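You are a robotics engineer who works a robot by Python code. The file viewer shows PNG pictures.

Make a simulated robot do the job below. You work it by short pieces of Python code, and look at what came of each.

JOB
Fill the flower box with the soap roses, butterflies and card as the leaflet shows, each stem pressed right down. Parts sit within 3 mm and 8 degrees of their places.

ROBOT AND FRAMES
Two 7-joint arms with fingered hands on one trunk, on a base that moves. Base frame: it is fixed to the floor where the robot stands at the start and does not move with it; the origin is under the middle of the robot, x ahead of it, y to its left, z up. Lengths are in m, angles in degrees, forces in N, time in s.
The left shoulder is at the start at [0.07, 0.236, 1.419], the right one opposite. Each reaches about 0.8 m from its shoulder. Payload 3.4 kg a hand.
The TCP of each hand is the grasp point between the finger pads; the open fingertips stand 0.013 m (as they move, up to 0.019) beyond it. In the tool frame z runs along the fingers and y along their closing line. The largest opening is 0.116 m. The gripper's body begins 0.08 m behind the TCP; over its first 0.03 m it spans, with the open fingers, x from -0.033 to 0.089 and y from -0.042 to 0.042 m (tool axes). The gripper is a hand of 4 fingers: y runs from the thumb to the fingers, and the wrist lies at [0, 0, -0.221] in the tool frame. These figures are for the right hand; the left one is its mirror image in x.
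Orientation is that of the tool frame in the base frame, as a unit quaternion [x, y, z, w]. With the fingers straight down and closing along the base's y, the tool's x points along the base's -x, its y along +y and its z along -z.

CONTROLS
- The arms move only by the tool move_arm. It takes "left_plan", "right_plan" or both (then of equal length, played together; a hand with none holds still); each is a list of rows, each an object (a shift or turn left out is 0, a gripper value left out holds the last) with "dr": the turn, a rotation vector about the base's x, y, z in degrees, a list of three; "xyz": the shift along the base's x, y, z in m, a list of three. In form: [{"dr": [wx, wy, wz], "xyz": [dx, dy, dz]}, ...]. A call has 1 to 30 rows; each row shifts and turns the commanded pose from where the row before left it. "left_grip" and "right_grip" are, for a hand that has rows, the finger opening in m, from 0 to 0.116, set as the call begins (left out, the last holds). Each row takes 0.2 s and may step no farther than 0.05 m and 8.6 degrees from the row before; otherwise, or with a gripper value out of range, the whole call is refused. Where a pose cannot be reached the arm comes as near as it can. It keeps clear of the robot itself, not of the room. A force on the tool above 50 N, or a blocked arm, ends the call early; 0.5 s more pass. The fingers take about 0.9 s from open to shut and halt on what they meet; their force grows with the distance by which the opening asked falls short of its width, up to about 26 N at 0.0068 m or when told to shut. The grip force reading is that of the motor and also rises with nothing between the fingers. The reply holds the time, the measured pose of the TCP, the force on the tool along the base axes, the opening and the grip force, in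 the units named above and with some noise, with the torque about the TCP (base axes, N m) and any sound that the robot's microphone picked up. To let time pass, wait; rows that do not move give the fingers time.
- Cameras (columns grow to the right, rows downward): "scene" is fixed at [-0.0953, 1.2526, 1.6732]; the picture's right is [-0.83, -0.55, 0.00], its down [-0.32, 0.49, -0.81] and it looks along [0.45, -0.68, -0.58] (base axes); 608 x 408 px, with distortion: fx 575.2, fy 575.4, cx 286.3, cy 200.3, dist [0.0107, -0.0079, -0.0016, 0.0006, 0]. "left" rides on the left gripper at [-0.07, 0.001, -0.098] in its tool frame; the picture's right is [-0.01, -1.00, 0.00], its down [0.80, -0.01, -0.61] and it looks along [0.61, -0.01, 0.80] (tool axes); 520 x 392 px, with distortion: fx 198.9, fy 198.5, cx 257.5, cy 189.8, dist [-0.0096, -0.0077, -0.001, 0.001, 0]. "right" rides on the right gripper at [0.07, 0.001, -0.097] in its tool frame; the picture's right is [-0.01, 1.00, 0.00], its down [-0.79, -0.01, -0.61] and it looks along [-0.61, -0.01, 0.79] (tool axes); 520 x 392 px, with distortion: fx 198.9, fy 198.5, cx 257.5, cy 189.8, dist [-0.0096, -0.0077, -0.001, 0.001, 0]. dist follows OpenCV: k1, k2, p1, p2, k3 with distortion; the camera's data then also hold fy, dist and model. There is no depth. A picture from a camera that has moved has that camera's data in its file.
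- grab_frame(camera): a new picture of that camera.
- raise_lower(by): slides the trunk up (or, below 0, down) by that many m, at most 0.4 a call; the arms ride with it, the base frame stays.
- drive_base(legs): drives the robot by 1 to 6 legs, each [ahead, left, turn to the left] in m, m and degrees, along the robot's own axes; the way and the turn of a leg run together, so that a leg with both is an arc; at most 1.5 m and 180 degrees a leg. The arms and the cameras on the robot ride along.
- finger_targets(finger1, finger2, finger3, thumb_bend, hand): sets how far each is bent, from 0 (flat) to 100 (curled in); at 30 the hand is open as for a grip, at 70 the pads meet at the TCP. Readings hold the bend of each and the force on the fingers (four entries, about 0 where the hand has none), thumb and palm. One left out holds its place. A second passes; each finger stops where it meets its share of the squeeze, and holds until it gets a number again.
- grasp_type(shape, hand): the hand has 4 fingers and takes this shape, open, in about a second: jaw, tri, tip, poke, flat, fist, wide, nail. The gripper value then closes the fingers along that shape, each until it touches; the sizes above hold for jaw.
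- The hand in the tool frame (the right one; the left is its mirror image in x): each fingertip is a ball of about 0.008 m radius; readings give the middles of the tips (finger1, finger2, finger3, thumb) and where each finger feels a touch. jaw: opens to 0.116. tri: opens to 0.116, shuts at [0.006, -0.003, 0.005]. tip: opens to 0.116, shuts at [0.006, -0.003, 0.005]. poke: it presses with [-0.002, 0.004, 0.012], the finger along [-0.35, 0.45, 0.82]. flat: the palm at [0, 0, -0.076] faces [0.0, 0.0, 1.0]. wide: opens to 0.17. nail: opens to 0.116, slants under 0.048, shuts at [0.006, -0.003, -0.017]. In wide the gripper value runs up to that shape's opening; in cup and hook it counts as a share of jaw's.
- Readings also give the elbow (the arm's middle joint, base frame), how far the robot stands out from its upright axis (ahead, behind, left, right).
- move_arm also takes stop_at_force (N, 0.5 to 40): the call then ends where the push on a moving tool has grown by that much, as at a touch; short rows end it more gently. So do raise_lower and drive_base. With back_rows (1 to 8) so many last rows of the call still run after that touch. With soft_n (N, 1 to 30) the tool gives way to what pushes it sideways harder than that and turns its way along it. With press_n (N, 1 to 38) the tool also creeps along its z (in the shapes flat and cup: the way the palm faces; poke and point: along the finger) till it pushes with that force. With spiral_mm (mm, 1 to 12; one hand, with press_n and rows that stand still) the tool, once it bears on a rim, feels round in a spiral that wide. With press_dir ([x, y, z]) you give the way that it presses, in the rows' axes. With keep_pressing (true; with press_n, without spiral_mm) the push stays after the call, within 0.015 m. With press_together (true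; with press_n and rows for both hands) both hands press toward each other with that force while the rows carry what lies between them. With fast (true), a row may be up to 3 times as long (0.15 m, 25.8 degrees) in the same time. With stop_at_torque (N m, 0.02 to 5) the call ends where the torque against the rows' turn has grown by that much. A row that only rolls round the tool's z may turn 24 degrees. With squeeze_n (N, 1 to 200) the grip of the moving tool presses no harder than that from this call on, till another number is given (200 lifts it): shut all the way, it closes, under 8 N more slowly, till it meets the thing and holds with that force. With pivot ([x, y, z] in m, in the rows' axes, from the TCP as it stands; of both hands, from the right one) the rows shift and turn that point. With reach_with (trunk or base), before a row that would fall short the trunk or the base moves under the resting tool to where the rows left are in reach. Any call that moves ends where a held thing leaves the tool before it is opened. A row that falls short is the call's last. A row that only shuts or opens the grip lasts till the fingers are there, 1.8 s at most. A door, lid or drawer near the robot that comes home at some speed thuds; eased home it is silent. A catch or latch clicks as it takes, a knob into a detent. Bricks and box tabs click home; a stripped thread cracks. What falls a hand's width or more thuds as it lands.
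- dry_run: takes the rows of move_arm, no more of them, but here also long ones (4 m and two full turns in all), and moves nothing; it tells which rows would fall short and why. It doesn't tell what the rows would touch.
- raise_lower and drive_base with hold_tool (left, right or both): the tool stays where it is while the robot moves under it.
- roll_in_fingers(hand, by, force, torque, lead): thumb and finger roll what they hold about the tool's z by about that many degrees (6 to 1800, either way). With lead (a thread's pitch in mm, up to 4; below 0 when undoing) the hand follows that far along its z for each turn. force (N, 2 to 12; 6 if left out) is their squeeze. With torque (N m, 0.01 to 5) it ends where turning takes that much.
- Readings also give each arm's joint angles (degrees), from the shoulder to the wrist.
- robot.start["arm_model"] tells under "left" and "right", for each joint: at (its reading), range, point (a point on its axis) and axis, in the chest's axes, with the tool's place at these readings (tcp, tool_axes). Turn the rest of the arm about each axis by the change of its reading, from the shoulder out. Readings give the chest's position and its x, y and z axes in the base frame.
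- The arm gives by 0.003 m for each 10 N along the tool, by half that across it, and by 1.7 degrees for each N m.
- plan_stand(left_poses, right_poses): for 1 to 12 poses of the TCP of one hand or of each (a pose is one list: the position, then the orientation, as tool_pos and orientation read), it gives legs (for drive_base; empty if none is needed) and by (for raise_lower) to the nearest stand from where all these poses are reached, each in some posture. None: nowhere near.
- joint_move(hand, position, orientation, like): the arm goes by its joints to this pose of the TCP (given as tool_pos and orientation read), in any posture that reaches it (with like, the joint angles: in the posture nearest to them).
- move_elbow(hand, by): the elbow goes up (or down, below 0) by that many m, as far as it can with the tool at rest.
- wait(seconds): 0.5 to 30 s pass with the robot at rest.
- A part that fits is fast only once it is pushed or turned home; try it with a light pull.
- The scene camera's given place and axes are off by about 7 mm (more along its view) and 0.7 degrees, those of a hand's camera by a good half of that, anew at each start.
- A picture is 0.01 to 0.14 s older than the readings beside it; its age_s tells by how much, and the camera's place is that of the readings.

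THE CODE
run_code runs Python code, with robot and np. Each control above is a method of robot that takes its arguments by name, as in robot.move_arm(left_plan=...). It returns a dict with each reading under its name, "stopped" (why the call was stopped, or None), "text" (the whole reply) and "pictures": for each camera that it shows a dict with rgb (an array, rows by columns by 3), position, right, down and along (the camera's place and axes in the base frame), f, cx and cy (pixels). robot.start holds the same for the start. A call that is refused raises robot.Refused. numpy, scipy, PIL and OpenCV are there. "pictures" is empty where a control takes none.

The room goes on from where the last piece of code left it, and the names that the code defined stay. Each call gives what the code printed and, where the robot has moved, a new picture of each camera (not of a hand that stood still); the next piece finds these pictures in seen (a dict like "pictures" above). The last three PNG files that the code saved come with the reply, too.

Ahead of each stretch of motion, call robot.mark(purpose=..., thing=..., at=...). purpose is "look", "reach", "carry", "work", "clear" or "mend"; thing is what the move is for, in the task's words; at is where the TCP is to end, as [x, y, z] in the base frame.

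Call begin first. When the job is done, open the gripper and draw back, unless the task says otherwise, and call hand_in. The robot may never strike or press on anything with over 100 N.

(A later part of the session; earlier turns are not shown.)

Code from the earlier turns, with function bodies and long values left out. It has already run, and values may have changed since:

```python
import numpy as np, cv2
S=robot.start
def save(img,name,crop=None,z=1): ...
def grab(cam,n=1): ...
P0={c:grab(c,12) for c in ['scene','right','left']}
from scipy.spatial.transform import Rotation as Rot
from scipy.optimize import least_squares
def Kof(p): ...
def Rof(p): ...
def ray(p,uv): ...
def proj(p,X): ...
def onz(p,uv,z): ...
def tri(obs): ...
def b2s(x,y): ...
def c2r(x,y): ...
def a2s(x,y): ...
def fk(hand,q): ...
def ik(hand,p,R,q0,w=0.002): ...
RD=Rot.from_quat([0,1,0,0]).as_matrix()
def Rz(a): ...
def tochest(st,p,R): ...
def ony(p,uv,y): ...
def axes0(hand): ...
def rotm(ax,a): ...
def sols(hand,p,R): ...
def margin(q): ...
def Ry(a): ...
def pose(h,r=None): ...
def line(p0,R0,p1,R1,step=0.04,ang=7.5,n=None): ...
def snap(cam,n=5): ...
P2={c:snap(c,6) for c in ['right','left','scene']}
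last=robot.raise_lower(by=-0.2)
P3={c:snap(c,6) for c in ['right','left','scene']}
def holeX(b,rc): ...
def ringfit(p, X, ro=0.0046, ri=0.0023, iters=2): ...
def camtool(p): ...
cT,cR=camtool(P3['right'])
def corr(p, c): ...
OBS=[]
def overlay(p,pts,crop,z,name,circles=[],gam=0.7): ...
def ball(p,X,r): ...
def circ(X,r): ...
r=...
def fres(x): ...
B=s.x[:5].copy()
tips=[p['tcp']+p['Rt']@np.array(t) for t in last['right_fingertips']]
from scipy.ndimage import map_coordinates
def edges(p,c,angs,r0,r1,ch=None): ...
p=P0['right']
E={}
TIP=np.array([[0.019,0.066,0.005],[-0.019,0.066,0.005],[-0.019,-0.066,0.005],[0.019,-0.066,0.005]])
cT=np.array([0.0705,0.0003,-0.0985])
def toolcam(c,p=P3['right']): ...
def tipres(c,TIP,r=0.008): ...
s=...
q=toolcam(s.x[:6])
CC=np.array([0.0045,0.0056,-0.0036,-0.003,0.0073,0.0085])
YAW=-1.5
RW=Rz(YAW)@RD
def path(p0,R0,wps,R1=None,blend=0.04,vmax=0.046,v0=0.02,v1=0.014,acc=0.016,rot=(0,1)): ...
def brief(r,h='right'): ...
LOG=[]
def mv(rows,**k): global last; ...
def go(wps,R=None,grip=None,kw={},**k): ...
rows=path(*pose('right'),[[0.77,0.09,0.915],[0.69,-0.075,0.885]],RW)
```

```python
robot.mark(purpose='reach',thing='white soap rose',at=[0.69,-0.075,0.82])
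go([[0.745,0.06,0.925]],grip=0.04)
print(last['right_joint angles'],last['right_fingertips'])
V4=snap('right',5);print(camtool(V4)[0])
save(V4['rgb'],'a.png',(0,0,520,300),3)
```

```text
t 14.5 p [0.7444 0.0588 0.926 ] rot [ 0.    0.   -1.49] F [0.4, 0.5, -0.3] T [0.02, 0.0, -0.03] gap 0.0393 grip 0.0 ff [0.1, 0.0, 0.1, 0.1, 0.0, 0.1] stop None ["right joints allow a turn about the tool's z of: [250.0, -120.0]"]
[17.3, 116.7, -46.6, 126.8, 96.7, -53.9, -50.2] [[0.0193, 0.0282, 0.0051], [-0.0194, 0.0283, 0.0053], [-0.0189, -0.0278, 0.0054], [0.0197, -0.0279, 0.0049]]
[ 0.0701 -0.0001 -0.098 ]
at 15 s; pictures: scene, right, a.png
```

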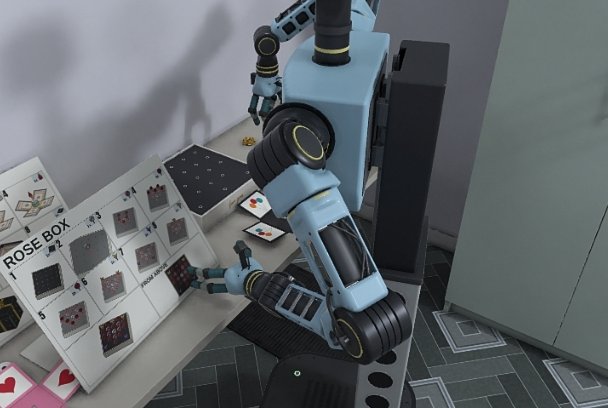

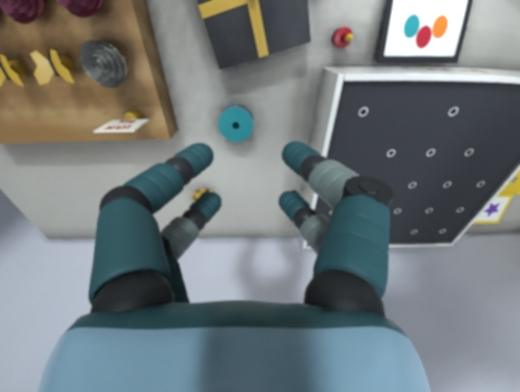

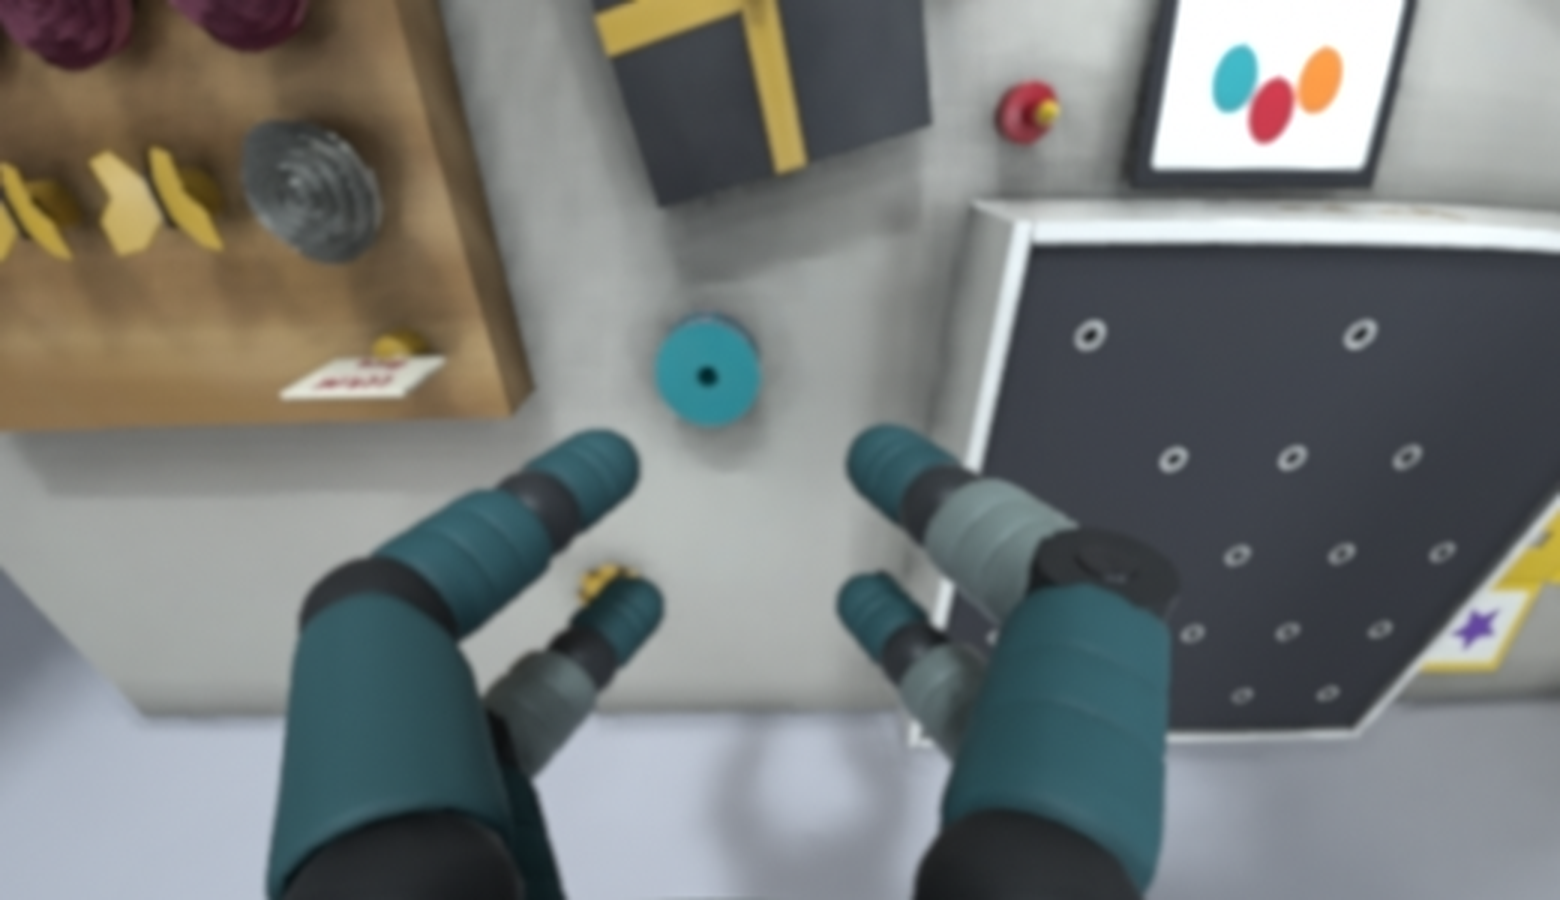

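```python
def edges_tip(p,cs):
    return {3:edges(p,cs[3],np.arange(-50,125,10),8,18),2:edges(p,cs[2],np.arange(-40,70,10),6,14),0:edges(p,cs[0],np.arange(70,230,10),8,18),1:edges(p,cs[1],np.arange(110,220,10),6,14)}
E4=edges_tip(V4,{3:(199.5,155.5),2:(210.5,202),0:(295,153.5),1:(289,201)})
TIP4=TIP.copy();TIP4[:,1]=np.sign(TIP[:,1])*0.028
TIPSETS=[(dict(E),TIP),(E4,TIP4)]
def tipres2(c,r):
    q=toolcam(c);out=[]
    for EE,T in TIPSETS:
      for i,e in EE.items():
        d=ray(q,e);v=T[i]-q['position']
        out.append(np.linalg.norm(v-d*(d@v)[:,None],axis=1)-r)
    return np.concatenate(out)
o4={(4,4):(1090,335),(4,2):(1360,334),(3,3):(1173,459),(3,2):(1292,457),(3,1):(1407,457),(2,2):(1237,555),(2,1):(1341,553),(2,0):(1442,552),(1,2):(1192,633),(1,1):(1288,631),(1,0):(1380,629),(0,1):(1242,695),(0,0):(1327,693)}
o4={(4,4):(1090,335),(4,2):(1360,334),(3,3):(1173,459),(3,2):(1292,457),(3,1):(1407,457),(2,2):(1237,555),(2,1):(1341,553),(2,0):(1442,552),(1,2):(1192,633),(1,1):(1288,631),(1,0):(1380,629),(0,1):(1242,695),(0,0):(1327,693)}
OBS=OBS[:33]
for k,u in o4.items():
    uv,X,s_=ringfit(V4,onz(V4,np.array(u)/3-.5,0.808)[0]);OBS.append((V4,k,uv,s_))
views=[P2['right'],P3['right'],V4]
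def fit(usetips,pri_t=0.0007,pri_r=0.15):
    def f(x):
        c=x[5:11];out=[]
        for i,v in enumerate(views):
            e=x[12+6*i:18+6*i];q=corr(v,c+e)
            ob=[o for o in OBS if o[0] is v]
            out.append((proj(q,[holeX(x,o[1]) for o in ob])-np.array([o[2] for o in ob])).ravel()/0.2)
            out.append(e[:3]/pri_t);out.append(e[3:]/np.radians(pri_r))
        out+= [c[:3]/0.005,c[3:]/np.radians(0.4),[(x[11]-0.0078)/0.0005]]
        if usetips: out.append(tipres2(c,x[11])/0.0015)
        return np.concatenate(out)
    x0=np.r_[B,CC,0.0078,np.zeros(6*len(views))]
    s=least_squares(f,x0,x_scale='jac');sd=np.sqrt(np.diag(np.linalg.inv(s.jac.T@s.jac)))
    print('box',s.x[:5],sd[:5],'\ncam',s.x[5:8],sd[5:8],np.degrees(s.x[8:11]),'r',s.x[11],'rms',np.sqrt(np.mean(s.fun**2)))
    for i in range(len(views)): print('  ',s.x[12+6*i:15+6*i],np.degrees(s.x[15+6*i:18+6*i]))
    return s.x
fit(False);x=fit(True);B=x[:5];CC=x[5:11]
print(np.round(tipres2(CC,x[11])*1000,1))
q=corr(V4,CC)
for z in (0.81,0.82,0.83): print(z,onz(q,np.array([[305,195],[283,397],[404,397]])/3-.5,z))
```

```text
box [ 0.8376  0.2719  0.8083 -1.3885  0.049 ] [0.0034 0.0038 0.0051 0.324  0.0002] 
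cam [0.0041 0.0047 0.0001] [0.0035 0.0035 0.005 ] [-0.3073  0.3257  0.296 ] r 0.0078 rms 0.36696674094153753
   [ 0.0006  0.0001 -0.0005] [0.0683 0.0304 0.0937]
   [-0.0003 -0.0003  0.0003] [-0.0938  0.0896 -0.019 ]
   [-0.0002  0.0003  0.0002] [-0.0177 -0.0742 -0.0332]
box [ 0.8373  0.273   0.8124 -1.4514  0.0489] [0.0007 0.0006 0.0012 0.1675 0.0002] 
cam [ 0.0042  0.0059 -0.0038] [0.0004 0.0004 0.0007] [-0.3211  0.3013  0.3743] r 0.007509591147082297 rms 0.2910546686143944
   [ 0.0005  0.0001 -0.0004] [0.0633 0.0177 0.0679]
   [-0.0004 -0.0004  0.0002] [-0.0879  0.0795 -0.0441]
   [0.     0.0004 0.0002] [ 0.0118 -0.0685 -0.0514]
[ 0.  -0.1 -0.3 -0.3 -0.3 -0.3 -0.3 -0.3 -0.3 -0.3 -0.3 -0.3 -0.3 -0.3 -0.3 -0.3 -0.2  0.1 -0.  -0.2 -0.2 -0.2 -0.1 -0.  -0.  -0.1 -0.   0.   0.1
  0.1  0.1 -0.  -0.   0.1 -0.  -0.1 -0.1 -0.  -0.  -0.1 -0.1 -0.1 -0.  -0.1 -0.1 -0.1 -0.1 -0.   0.2  0.7  0.5  0.9  0.7  0.4  0.3  0.3  0.3  0.3
  0.2  0.2  0.  -0.1 -0.1 -0.1 -0.   0.3  0.2  0.  -0.  -0.1 -0.2 -0.1 -0.1 -0.1 -0.1 -0.1 -0.2 -0.2 -0.2 -0.3 -0.1  0.   0.3 -0.1 -0.2 -0.1 -0.
 -0.   0.1  0.3  0.4  0.4  0.4  0.4  0.2  0.  -0.  -0.1 -0.2 -0.2 -0.2 -0.2 -0.2 -0.2 -0.3 -0.1 -0.1 -0.1 -0.1 -0.   0.4  0.4  0.3  0.1  0.1 -0.
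 -0.1 -0.2 -0.2 -0.3 -0.4]
0.81 [[ 0.684  -0.0785  0.81  ]
 [ 0.7477 -0.1199  0.81  ]
 [ 0.7499 -0.0737  0.81  ]]
0.82 [[ 0.6834 -0.0719  0.82  ]
 [ 0.7441 -0.1113  0.82  ]
 [ 0.7463 -0.0673  0.82  ]]
0.83 [[ 0.6827 -0.0652  0.83  ]
 [ 0.7406 -0.1028  0.83  ]
 [ 0.7426 -0.0609  0.83  ]]
at 15 s; pictures: none, as the robot has not moved
```

```python
go([[0.683,-0.069,0.885]])
print(last['right_joint angles'],last['right_fingertips'])
V5=snap('right',5);print(camtool(V5)[0])
save(V5['rgb'],'a.png',(0,0,400,260),4)
```

```text
t 17.0 p [ 0.6827 -0.0655  0.8841] rot [ 0.   -0.11 -1.6 ] F [0.0, -0.6, -0.8] T [0.01, -0.02, -0.02] gap 0.0395 grip 0.0 ff [0.1, 0.1, 0.0, 0.0, 0.0, 0.1] stop None ["right joints allow a turn about the tool's z of: [290.0, -90.0]"]
[23.1, 125.6, -75.5, 119.3, 105.6, -36.1, -79.0] [[0.0193, 0.0282, 0.0051], [-0.0194, 0.0283, 0.0053], [-0.0189, -0.0278, 0.0054], [0.0197, -0.0279, 0.0049]]
[ 0.0715 -0.0002 -0.0986]
at 17 s; pictures: scene, right, a.png
```

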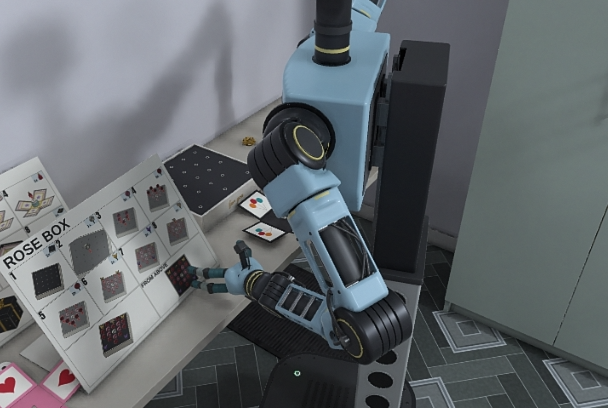

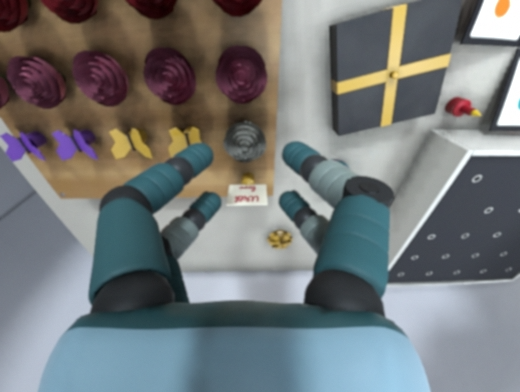

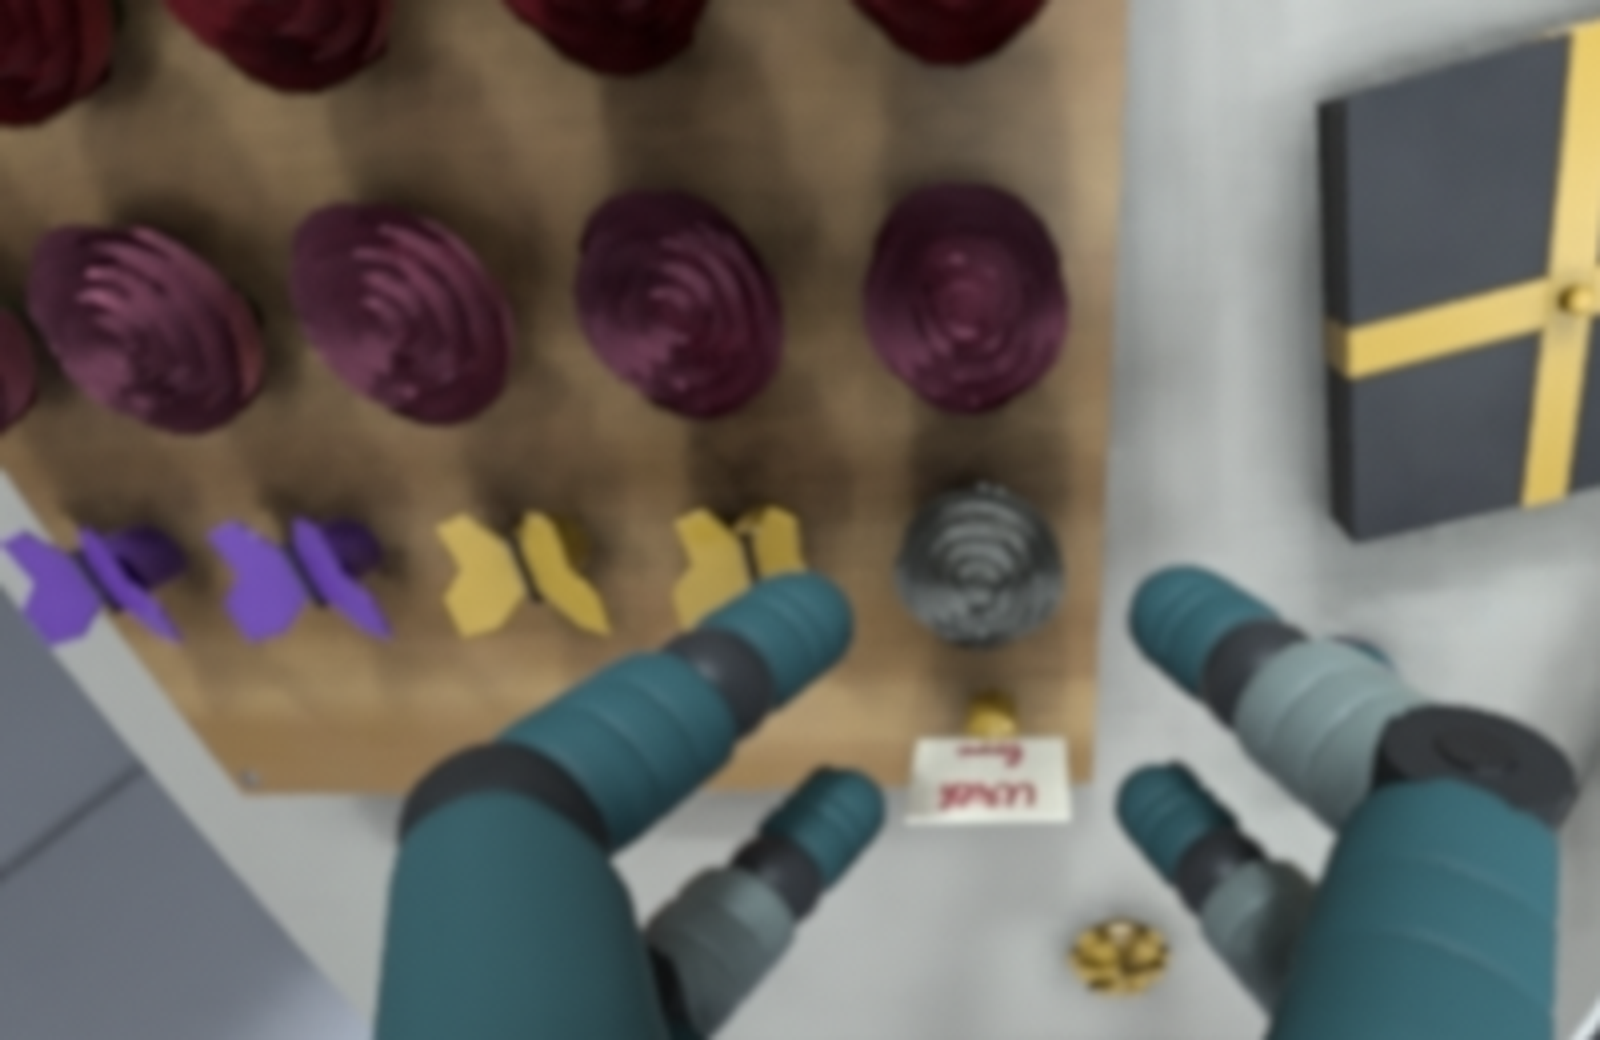

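```python
print(last['right_orientation'],last['pictures']['right']['position'],V5['position'],last['pictures']['right']['along'],V5['along'])
r=robot.wait(seconds=0.5);brief(r);print(r['right_orientation'],r['right_joint angles'],r['chest position'],r['chest axes'])
last=r
V5=snap('right',5);print(V5['position'],V5['along'],*camtool(V5))
def fkw(r,h='right'):
    x,R,_=fk(h,r[h+'_joint angles']);A=np.array(r['chest axes']).T
    return np.array(r['chest position'])+A@x
for r in [S]+LOG+[last]: print(fkw(r)-r['right_tool_pos'])
```

```text
Traceback (most recent call last):
  File "code23", line 2, in <module>
    print(last['right_orientation'],last['pictures']['right']['position'],V5['position'],last['pictures']['right']['along'],V5['along'])
                                    ~~~~~~~~~~~~~~~~^^^^^^^^^
KeyError: 'right'
at 17 s; pictures: none, as the robot has not moved
```

```python
print(last['right_orientation'],seen['right']['position'],V5['position'],V5['along'])
r=robot.wait(seconds=0.5);brief(r);print(r['right_orientation'],r['right_joint angles'],r['chest position'],r['chest axes'])
last=r
V5=snap('right',5);print(V5['position'],V5['along'],*camtool(V5))
def fkw(r,h='right'):
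    x,R,_=fk(h,r[h+'_joint angles']);A=np.array(r['chest axes']).T
    return np.array(r['chest position'])+A@x
for r in [S]+LOG+[last]: print(fkw(r)-r['right_tool_pos'])
```

```text
[0.014, 1.0, 0.0, 0.001] [ 0.611  -0.0637  0.9826] [ 0.611  -0.0637  0.9826] [ 0.6054 -0.0205 -0.7956]
t 17.5 p [ 0.6828 -0.0654  0.8842] rot [ 0.11  0.   -1.49] F [0.7, -0.2, 0.7] T [-0.03, 0.01, -0.01] gap 0.0395 grip 0.1 ff [0.1, 0.1, 0.1, 0.0, 0.1, 0.0] stop None []
[0.013, 1.0, 0.001, 0.0] [23.1, 125.6, -75.5, 119.3, 105.6, -36.1, -79.1] [0.3233, 0.3752, 1.2185] [[0.949, 0.3152, -0.0001], [-0.3152, 0.949, 0.0011], [0.0004, -0.001, 1.0]]
[ 0.6111 -0.0637  0.9826] [ 0.6056 -0.0202 -0.7955] [ 0.0717  0.     -0.0984] [[-0.0075 -0.7955 -0.6059]
 [ 1.     -0.0047 -0.0061]
 [ 0.002  -0.606   0.7955]]
[-0.0031  0.0005  0.0037]
[-0.003  -0.0004  0.0008]
[-0.0036 -0.0011  0.0011]
[-0.0037 -0.0013  0.001 ]
at 17 s; pictures: scene
```

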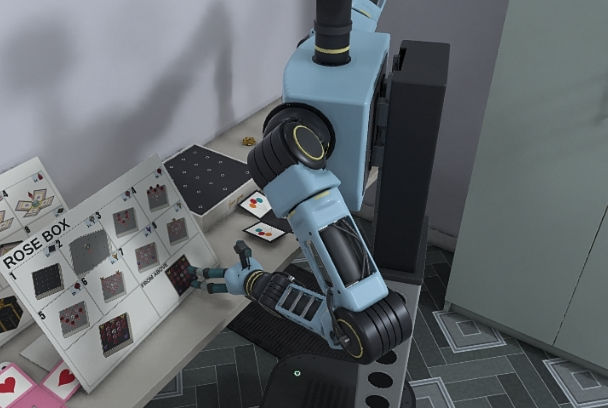

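```python
def cam(p):
    # camera pose from the TCP reading and the fitted mount
    q=dict(p);Rt=Rof(p)@cR.T
    q['position']=p['tcp']+Rt@(cT+CC[:3]);R2=Rof(p)@Rot.from_rotvec(CC[3:6]).as_matrix()
    q['right'],q['down'],q['along']=R2.T;q['Rt']=Rt
    return q
f4=lambda x,y:np.array([x,y])/3-.5
f5=lambda x,y:np.array([x,y])/4-.5
for nm,fn in (('tcp',cam),('camdata',lambda p:corr(p,CC))):
  a,b=fn(V4),fn(V5);print(nm)
  for k,(u,v) in {'white c':((313,191),(980,566)),'white bud':((300,192),(979,578)),'card tR':((282,398),(905,823)),'card tL':((405,397),(1072,821)),'card bL':((446,357),(1067,738)),'tray far L':((512,414),(1091,780)),'box corner':((1018,224),None),'bottle tip':((1047,112),None),'wing tipR':((125,254),None)}.items():
    if v: print('  ',k,*tri([(a,f4(*u)),(b,f5(*v))]))
  print('  bottle',*tri([(a,f4(1047,112)),(b,np.array([478,113.5]))]))
  print('  hole44',*tri([(a,f4(1090,335)),(b,np.array([477,178.3]))]),holeX(B,(4,4)))
save(V5['rgb'],'a.png',(200,30,290,220),7)
save(V4['rgb'],'b.png',(0,0,180,150),7)
```

```text
tcp
   white c [ 0.682  -0.0705  0.8179] [array([-0. ,  0.1]), array([ 0.1, -0.1])]
   white bud [ 0.6818 -0.0703  0.8245] [array([-0.1,  0.3]), array([ 0.1, -0.3])]
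   card tR [ 0.7353 -0.0914  0.8441] [array([-0.,  0.]), array([ 0., -0.])]
   card tL [ 0.7367 -0.0514  0.844 ] [array([ 0.1, -0.2]), array([-0.1,  0.2])]
   card bL [ 0.7346 -0.0511  0.8125] [array([-0. ,  0.1]), array([ 0. , -0.1])]
   tray far L [ 0.7648 -0.043   0.7934] [array([-0.1,  0.2]), array([ 0.1, -0.2])]
  bottle [0.6719 0.1541 0.7954] [array([ 0.3, -0.5]), array([-0.5,  0.4])]
  hole44 [0.7357 0.1769 0.8141] [array([ 0.1, -0.1]), array([-0.1,  0.1])] [0.737  0.1776 0.8124]
camdata
   white c [ 0.6823 -0.0711  0.816 ] [array([ 0.2, -0.6]), array([-0.3,  0.6])]
   white bud [ 0.682  -0.0709  0.8226] [array([ 0.2, -0.4]), array([-0.2,  0.4])]
   card tR [ 0.7361 -0.0922  0.8424] [array([ 0.2, -0.4]), array([-0.2,  0.4])]
   card tL [ 0.7374 -0.0518  0.8426] [array([ 0.4, -0.7]), array([-0.4,  0.7])]
   card bL [ 0.7353 -0.0515  0.8108] [array([ 0.2, -0.4]), array([-0.2,  0.4])]
   tray far L [ 0.7655 -0.0433  0.7918] [array([ 0.1, -0.2]), array([-0.1,  0.2])]
  bottle [0.6719 0.1548 0.7942] [array([ 0.9, -1.6]), array([-1.3,  1.2])]
  hole44 [0.7358 0.1775 0.8133] [array([ 0.6, -0.9]), array([-0.8,  0.7])] [0.737  0.1776 0.8124]
at 17 s; pictures: a.png, b.png
```

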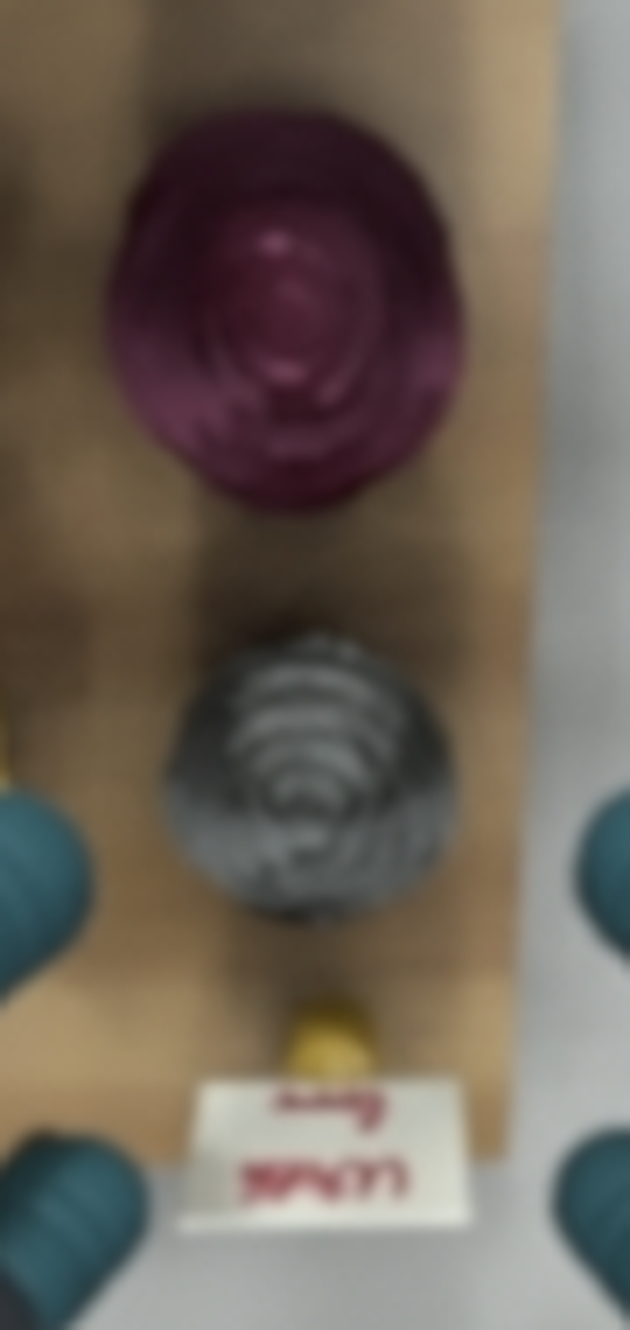

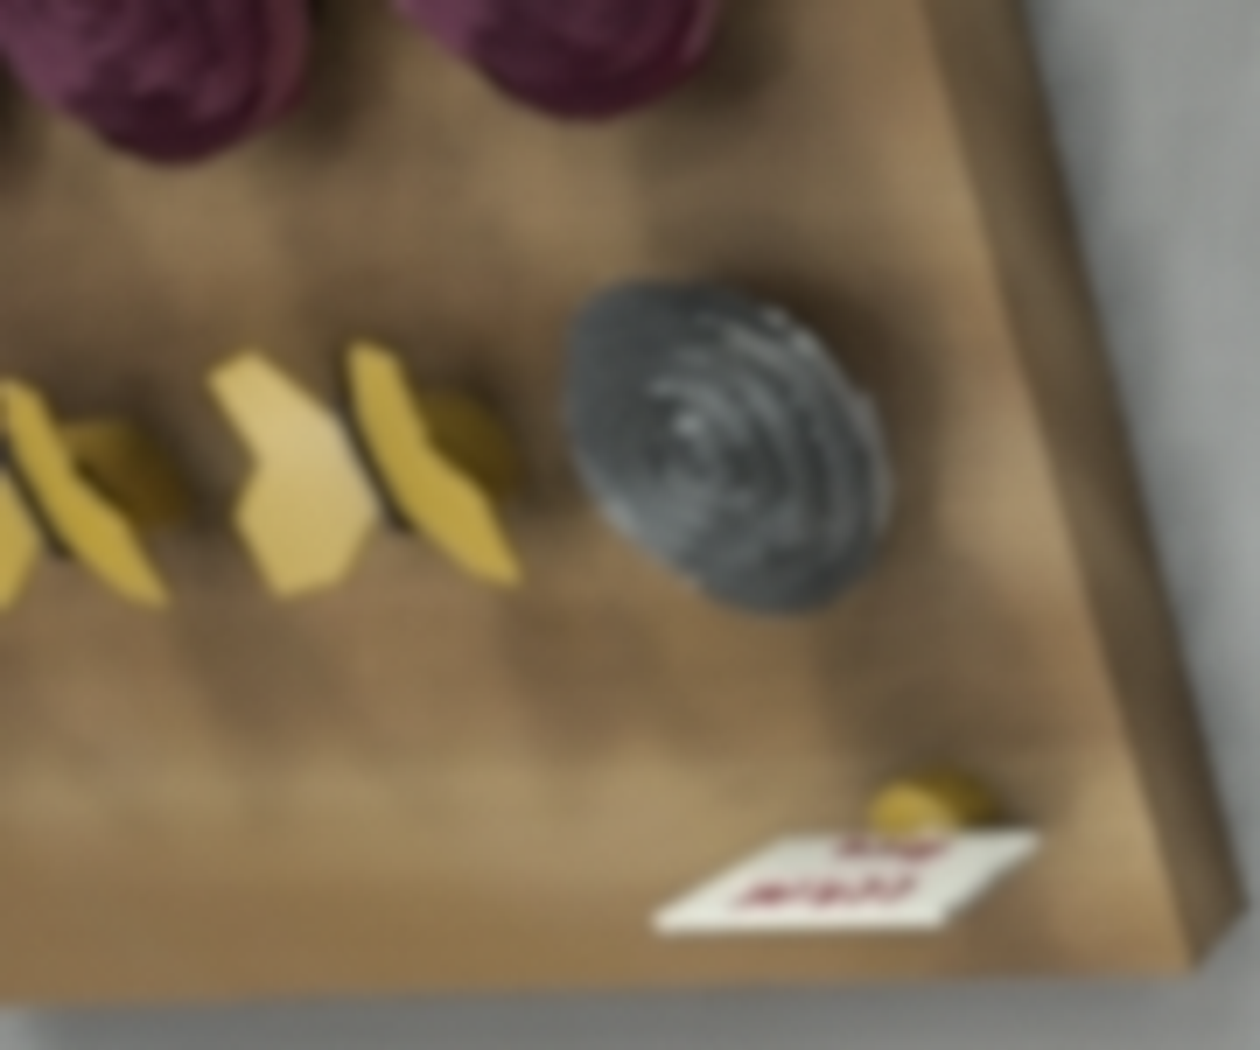

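```python
a,b=cam(V4),cam(V5)
# rose centres for the tray grid
print('pinks',onz(b,[f5(966,298),f5(679,304),f5(402,313),f5(146,329)],0.817))
PT=0.054
def shifted(p,dy):
    q=dict(p);q['position']=p['position']+Rz(YAW)@[0,dy,0];return q
g4=lambda x,y:np.array([x,y])/7-.5
b2=shifted(b,PT);b3=shifted(b,2*PT);b4=shifted(b,3*PT)
W0=np.array([0.682,-0.0705,0])+Rz(YAW)@[0,-PT,0]
for k,(u,v) in {'L fore tip':((521,584),(610,634)),'R fore tip':((282,599),(467,639)),'R fore side':((236,516),(442,598)),'R hind':((207,378),(438,524)),'R hind2':((250,351),(464,512)),'L hind':((362,342),(535,510)),'body front':((402,528),(538,600)),'body back':((342,398),(510,538))}.items():
    X,e=tri([(a,g4(*u)),(b2,f5(*v))]);print(k,Rz(-YAW)@(X-W0),e)
q=toolcam(CC)
def onx(p,uv,x):
    d=ray(p,uv); t=(x-p['position'][0])/d[:,0]
    return p['position']+d*t[:,None]
print('thumb',onx(q,[f5(800,622),f5(720,678),f5(610,745),f5(500,815)],0.019))
print('f1',onx(q,[f5(1180,615),f5(1250,665),f5(1350,730)],0.019))
print('f3',onx(q,[f5(845,805),f5(775,872),f5(710,940)],-0.019))
overlay(b,[[0.682,-0.0705,0.8245]],(200,100,290,200),9,'a.png',[circ([0.682,-0.0705,0.818],0.018),circ([0.682,-0.0705,0.8245],0.008)]);
overlay(a,[[0.682,-0.0705,0.8245]],(60,20,150,110),9,'b.png',[circ([0.682,-0.0705,0.818],0.018),circ([0.682,-0.0705,0.8245],0.008)]);
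```

```text
pinks [[ 0.6295 -0.0693  0.817 ]
 [ 0.6283 -0.1229  0.817 ]
 [ 0.6271 -0.1759  0.817 ]
 [ 0.6263 -0.2284  0.817 ]]
L fore tip [0.0142 0.021  0.8217] [array([ 0.3, -0.2]), array([-0.3,  0.2])]
R fore tip [ 0.0143 -0.0121  0.8232] [array([ 0.4, -0.2]), array([-0.4,  0.3])]
R fore side [ 0.0044 -0.0142  0.8216] [array([ 0.1, -0.1]), array([-0.1,  0.1])]
R hind [-0.0114 -0.0099  0.819 ] [array([ 0.8, -0.5]), array([-0.7,  0.6])]
R hind2 [-0.0137 -0.0034  0.818 ] [array([ 0.5, -0.3]), array([-0.5,  0.4])]
L hind [-0.0137  0.012   0.8176] [array([ 0.5, -0.4]), array([-0.5,  0.4])]
body front [0.0074 0.0045 0.8173] [array([ 0.3, -0.2]), array([-0.3,  0.2])]
body back [-0.0075  0.004   0.8165] [array([-0.1,  0.1]), array([ 0.1, -0.1])]
thumb [[ 0.019  -0.0285  0.0051]
 [ 0.019  -0.0358 -0.0107]
 [ 0.019  -0.0444 -0.0257]
 [ 0.019  -0.0512 -0.0382]]
f1 [[ 0.019   0.0285  0.0056]
 [ 0.019   0.0357 -0.0093]
 [ 0.019   0.0442 -0.0247]]
f3 [[-0.019  -0.028   0.0071]
 [-0.019  -0.0366 -0.0096]
 [-0.019  -0.0429 -0.0238]]
at 17 s; pictures: a.png, b.png
```

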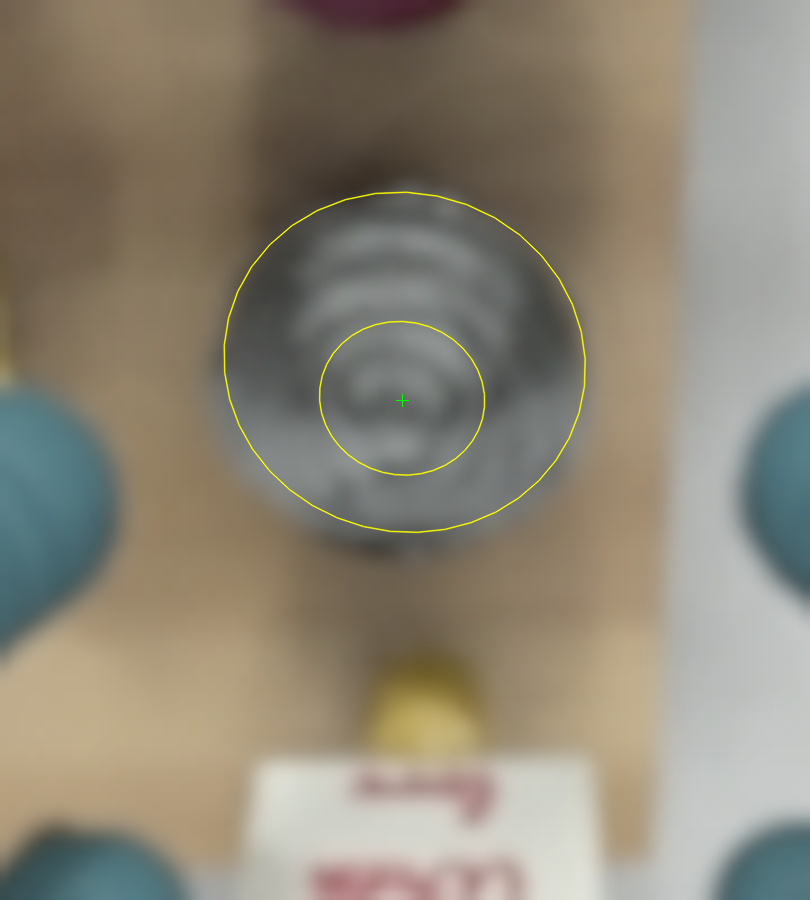

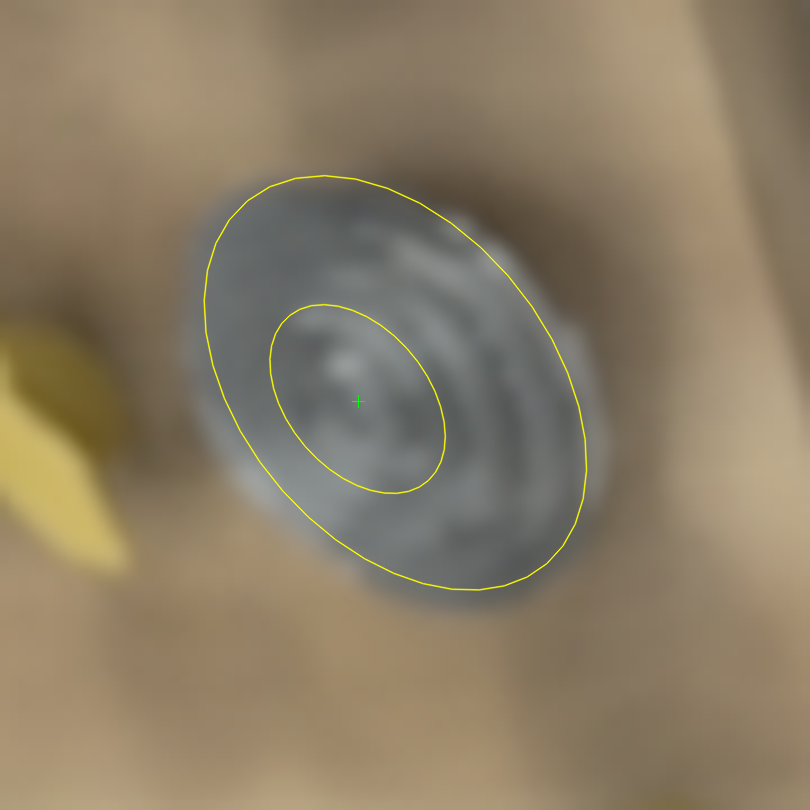

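```python
go([[0.6822,-0.0703,0.843]],grip=0.030)
print(last['right_fingertips'])
V6=snap('right',4)
c=cam(V6)
overlay(c,[[0.682,-0.0705,0.8245]],(170,90,330,240),6,'a.png',[circ([0.682,-0.0705,0.819],0.019),circ([0.682,-0.0705,0.8245],0.008)]);
save(V6['rgb'],'b.png',(0,0,400,260),3)
```

```text
t 18.6 p [ 0.6818 -0.0714  0.8445] rot [ 0.11  0.   -1.49] F [-0.4, 0.0, -0.1] T [-0.06, 0.02, 0.0] gap 0.029 grip 0.0 ff [0.1, 0.0, 0.0, 0.0, 0.0, 0.0] stop None ["right joints allow a turn about the tool's z of: [290.0, -90.0]"]
[[0.0186, 0.0223, 0.0044], [-0.0186, 0.0227, 0.0051], [-0.0188, -0.022, 0.005], [0.0193, -0.0234, 0.005]]
at 19 s; pictures: scene, right, a.png, b.png
```

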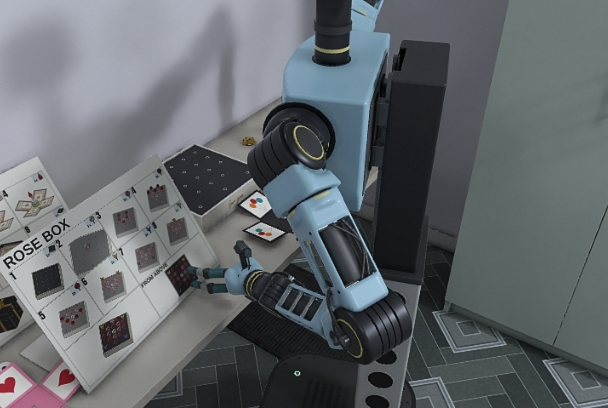

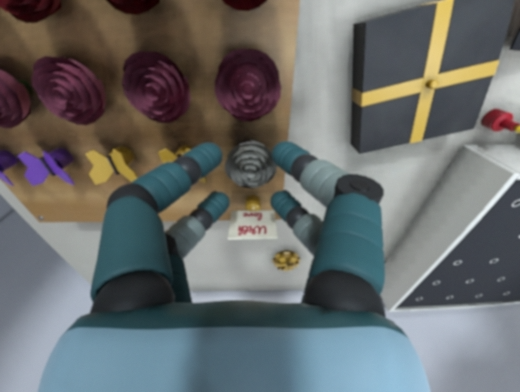

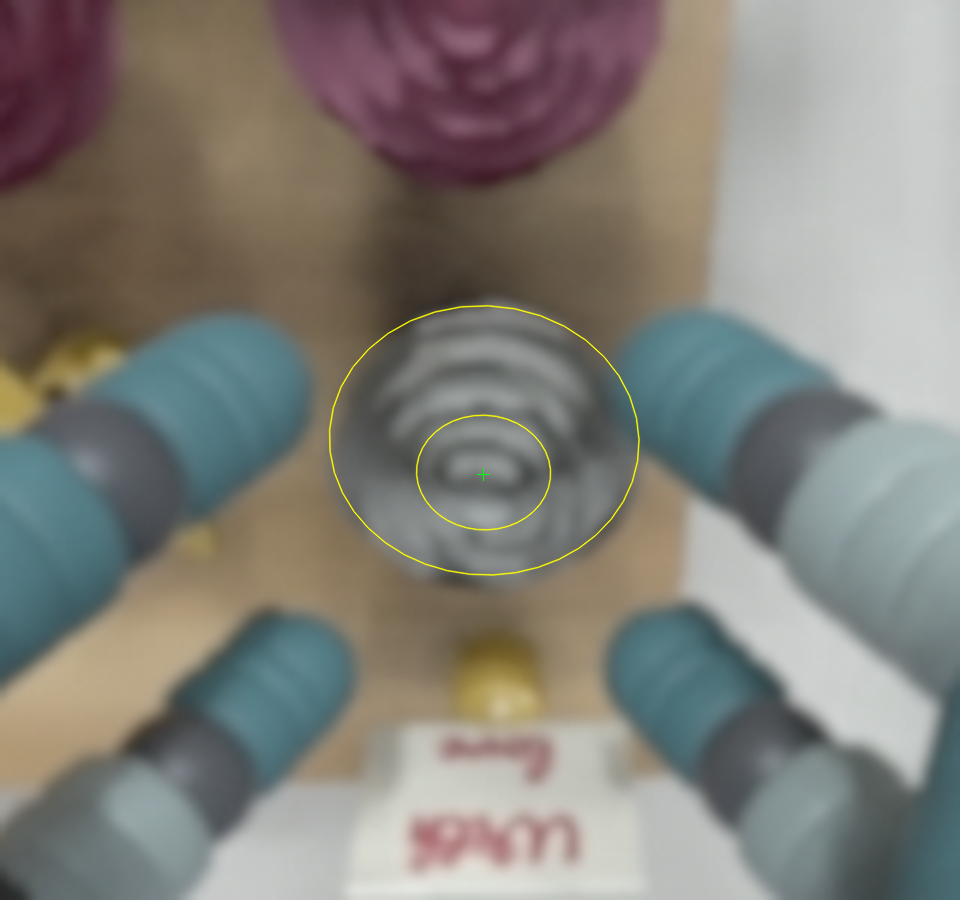

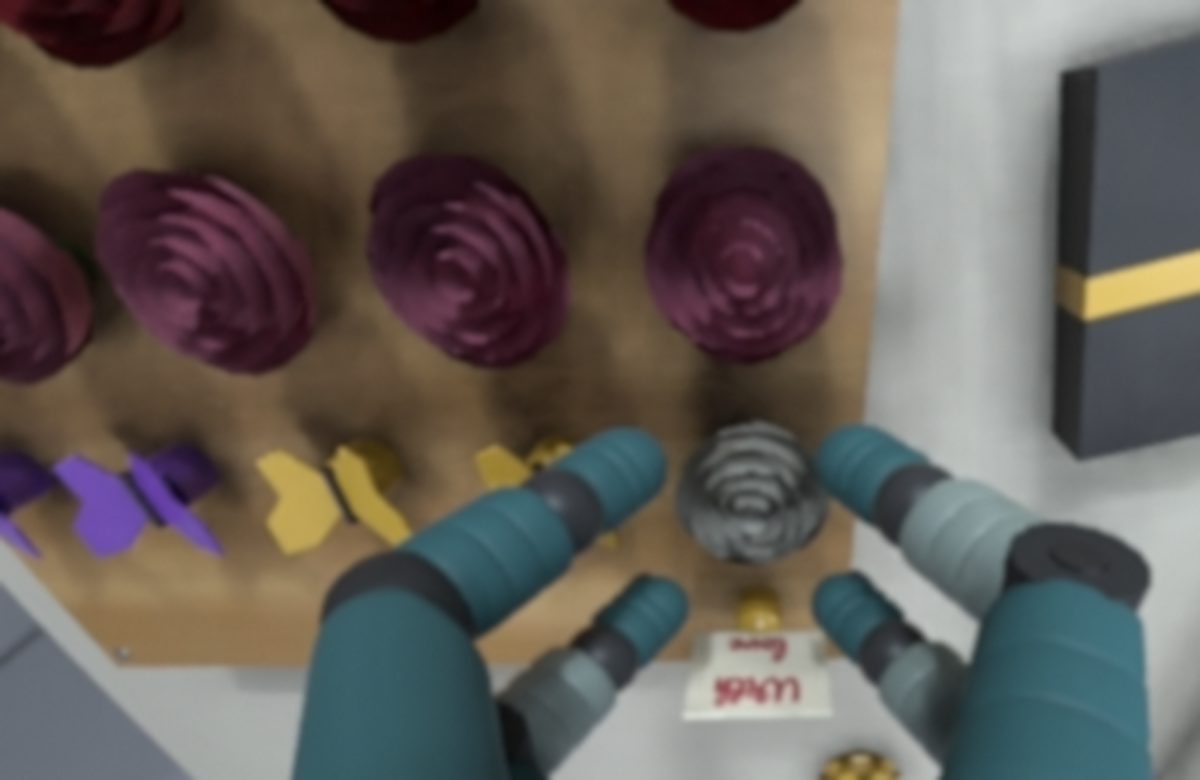

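```python
go([[0.6824,-0.0705,0.819]],kw=dict(stop_at_force=3))
V7=snap('right',3)
c=cam(V7)
overlay(c,[[0.682,-0.0705,0.8245]],(170,100,330,250),6,'a.png',[circ([0.682,-0.0705,0.819],0.019),circ([0.682,-0.0705,0.8245],0.008)]);
```

```text
t 20.1 p [ 0.6823 -0.0714  0.8166] rot [ 0.11  0.   -1.49] F [0.6, -0.1, 0.1] T [0.0, -0.02, -0.03] gap 0.0296 grip 0.0 ff [0.0, 0.1, 0.1, 0.0, 0.0, 0.1] stop None ["right joints allow a turn about the tool's z of: [290.0, -100.0]"]
at 20 s; pictures: scene, right, a.png
```

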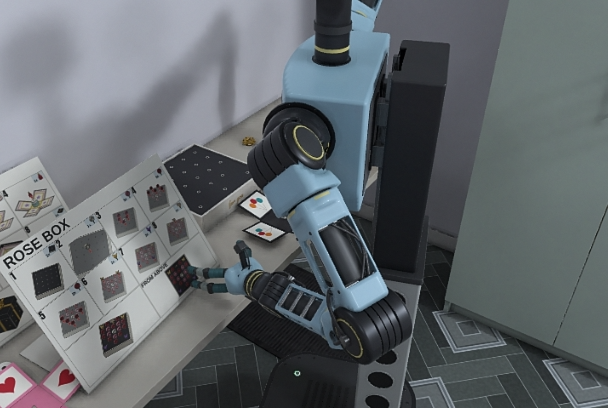

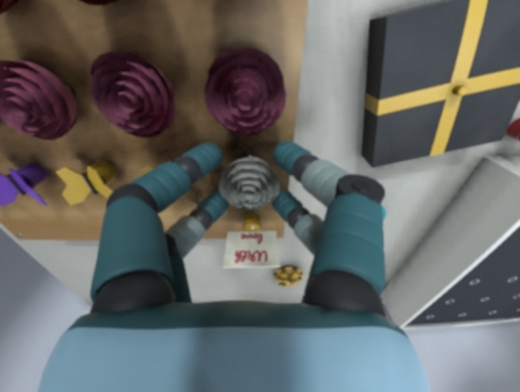

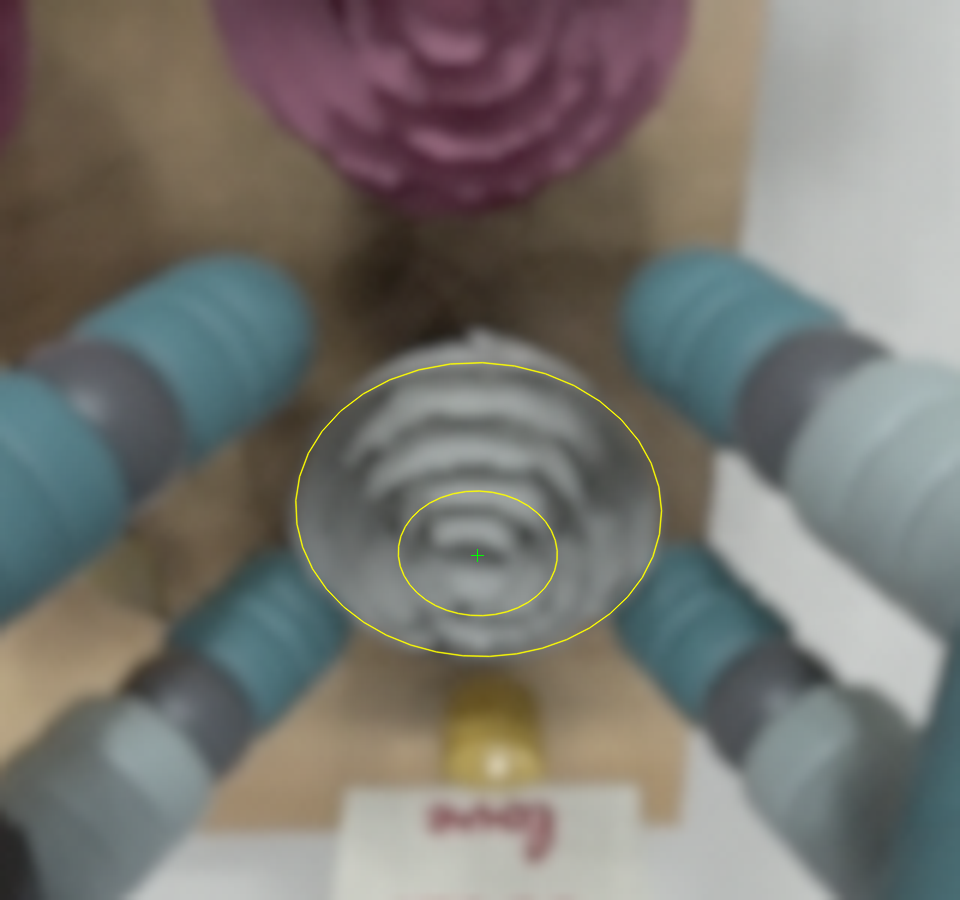

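```python
Z={'xyz':[0,0,0]}
mv([Z],right_grip=0.0,squeeze_n=10)
print(last['text'])
V8=snap('right',3)
c=cam(V8)
overlay(c,[[0.682,-0.0705,0.8245]],(170,100,330,250),6,'a.png',[circ([0.682,-0.0705,0.819],0.019),circ([0.682,-0.0705,0.8245],0.008)]);
```

```text
t 21.7 p [ 0.6824 -0.0712  0.8166] rot [ 0.11  0.   -1.49] F [0.4, 0.3, 0.3] T [0.02, -0.01, -0.02] gap 0.0104 grip 9.4 ff [14.7, 4.9, 14.4, 0.1, 2.8, 0.1] stop None ["right joints allow a turn about the tool's z of: [290.0, -100.0]"]
time_s: 21.7
left_tool_pos: [0.5644, 0.5218, 0.8147]
left_orientation: [0.11, 0.787, -0.084, 0.601]
left_ft_force: [0.0, 0.4, -1.1]
left_mean force: [-0.04, 0.15, 0.23]
left_ft_torque: [-0.02, 0.0, -0.02]
left_finger_gap: 0.1158
left_grip_force: 0.1
left_shape: jaw
left_bend: [30.0, 30.0, 30.0, 30.0]
left_finger forces: [0.0, 0.0, 0.0, 0.1, 0.0, 0.0]
left_fingertips: [[-0.0184, 0.0666, 0.0052], [0.0188, 0.0661, 0.0047], [0.0188, -0.0662, 0.005], [-0.0187, -0.0653, 0.0047]]
left_joint angles: [-46.8, 30.0, -29.5, 117.1, -147.1, -13.8, -123.7]
left_elbow: [0.1214, 0.6877, 1.0315]
right_tool_pos: [0.6824, -0.0712, 0.8166]
right_orientation: [0.013, 1.0, 0.001, 0.0]
right_ft_force: [0.4, 0.3, 0.3]
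right_mean force: [0.18, 0.17, -0.07]
right_ft_torque: [0.02, -0.01, -0.02]
right_finger_gap: 0.0104
right_grip_force: 9.4
right_shape: jaw
right_bend: [68.0, 72.0, 68.0, 68.0]
right_finger forces: [14.7, 4.9, 14.4, 0.1, 2.8, 0.1]
right_fingertips: [[0.0192, 0.0108, 0.0041], [-0.0192, 0.0046, 0.0018], [-0.0193, -0.0106, 0.004], [0.0191, -0.0061, 0.0023]]
right_touch: [[0.0148, 0.0073, 0.0039], [-0.0156, 0.0044, 0.0017], [-0.015, -0.0079, 0.0028], [0.0161, -0.0066, 0.0008]]
right_joint angles: [18.8, 113.8, -78.3, 111.4, 98.0, -29.7, -74.0]
right_elbow: [0.5258, -0.0816, 1.2994]
right joints allow a turn about the tool's z of: [290.0, -100.0]
trunk travel left (down, up): [-0.726, 0.214]
robot x, y, heading: [0.323, 0.3767, 18.3]
stands out: [0.332, 0.263, 0.432, 0.596]
chest position: [0.3234, 0.3752, 1.2185]
chest axes: [[0.949, 0.3152, -0.0001], [-0.3152, 0.949, 0.0012], [0.0005, -0.0011, 1.0]]
at 22 s; pictures: scene, right, a.png
```

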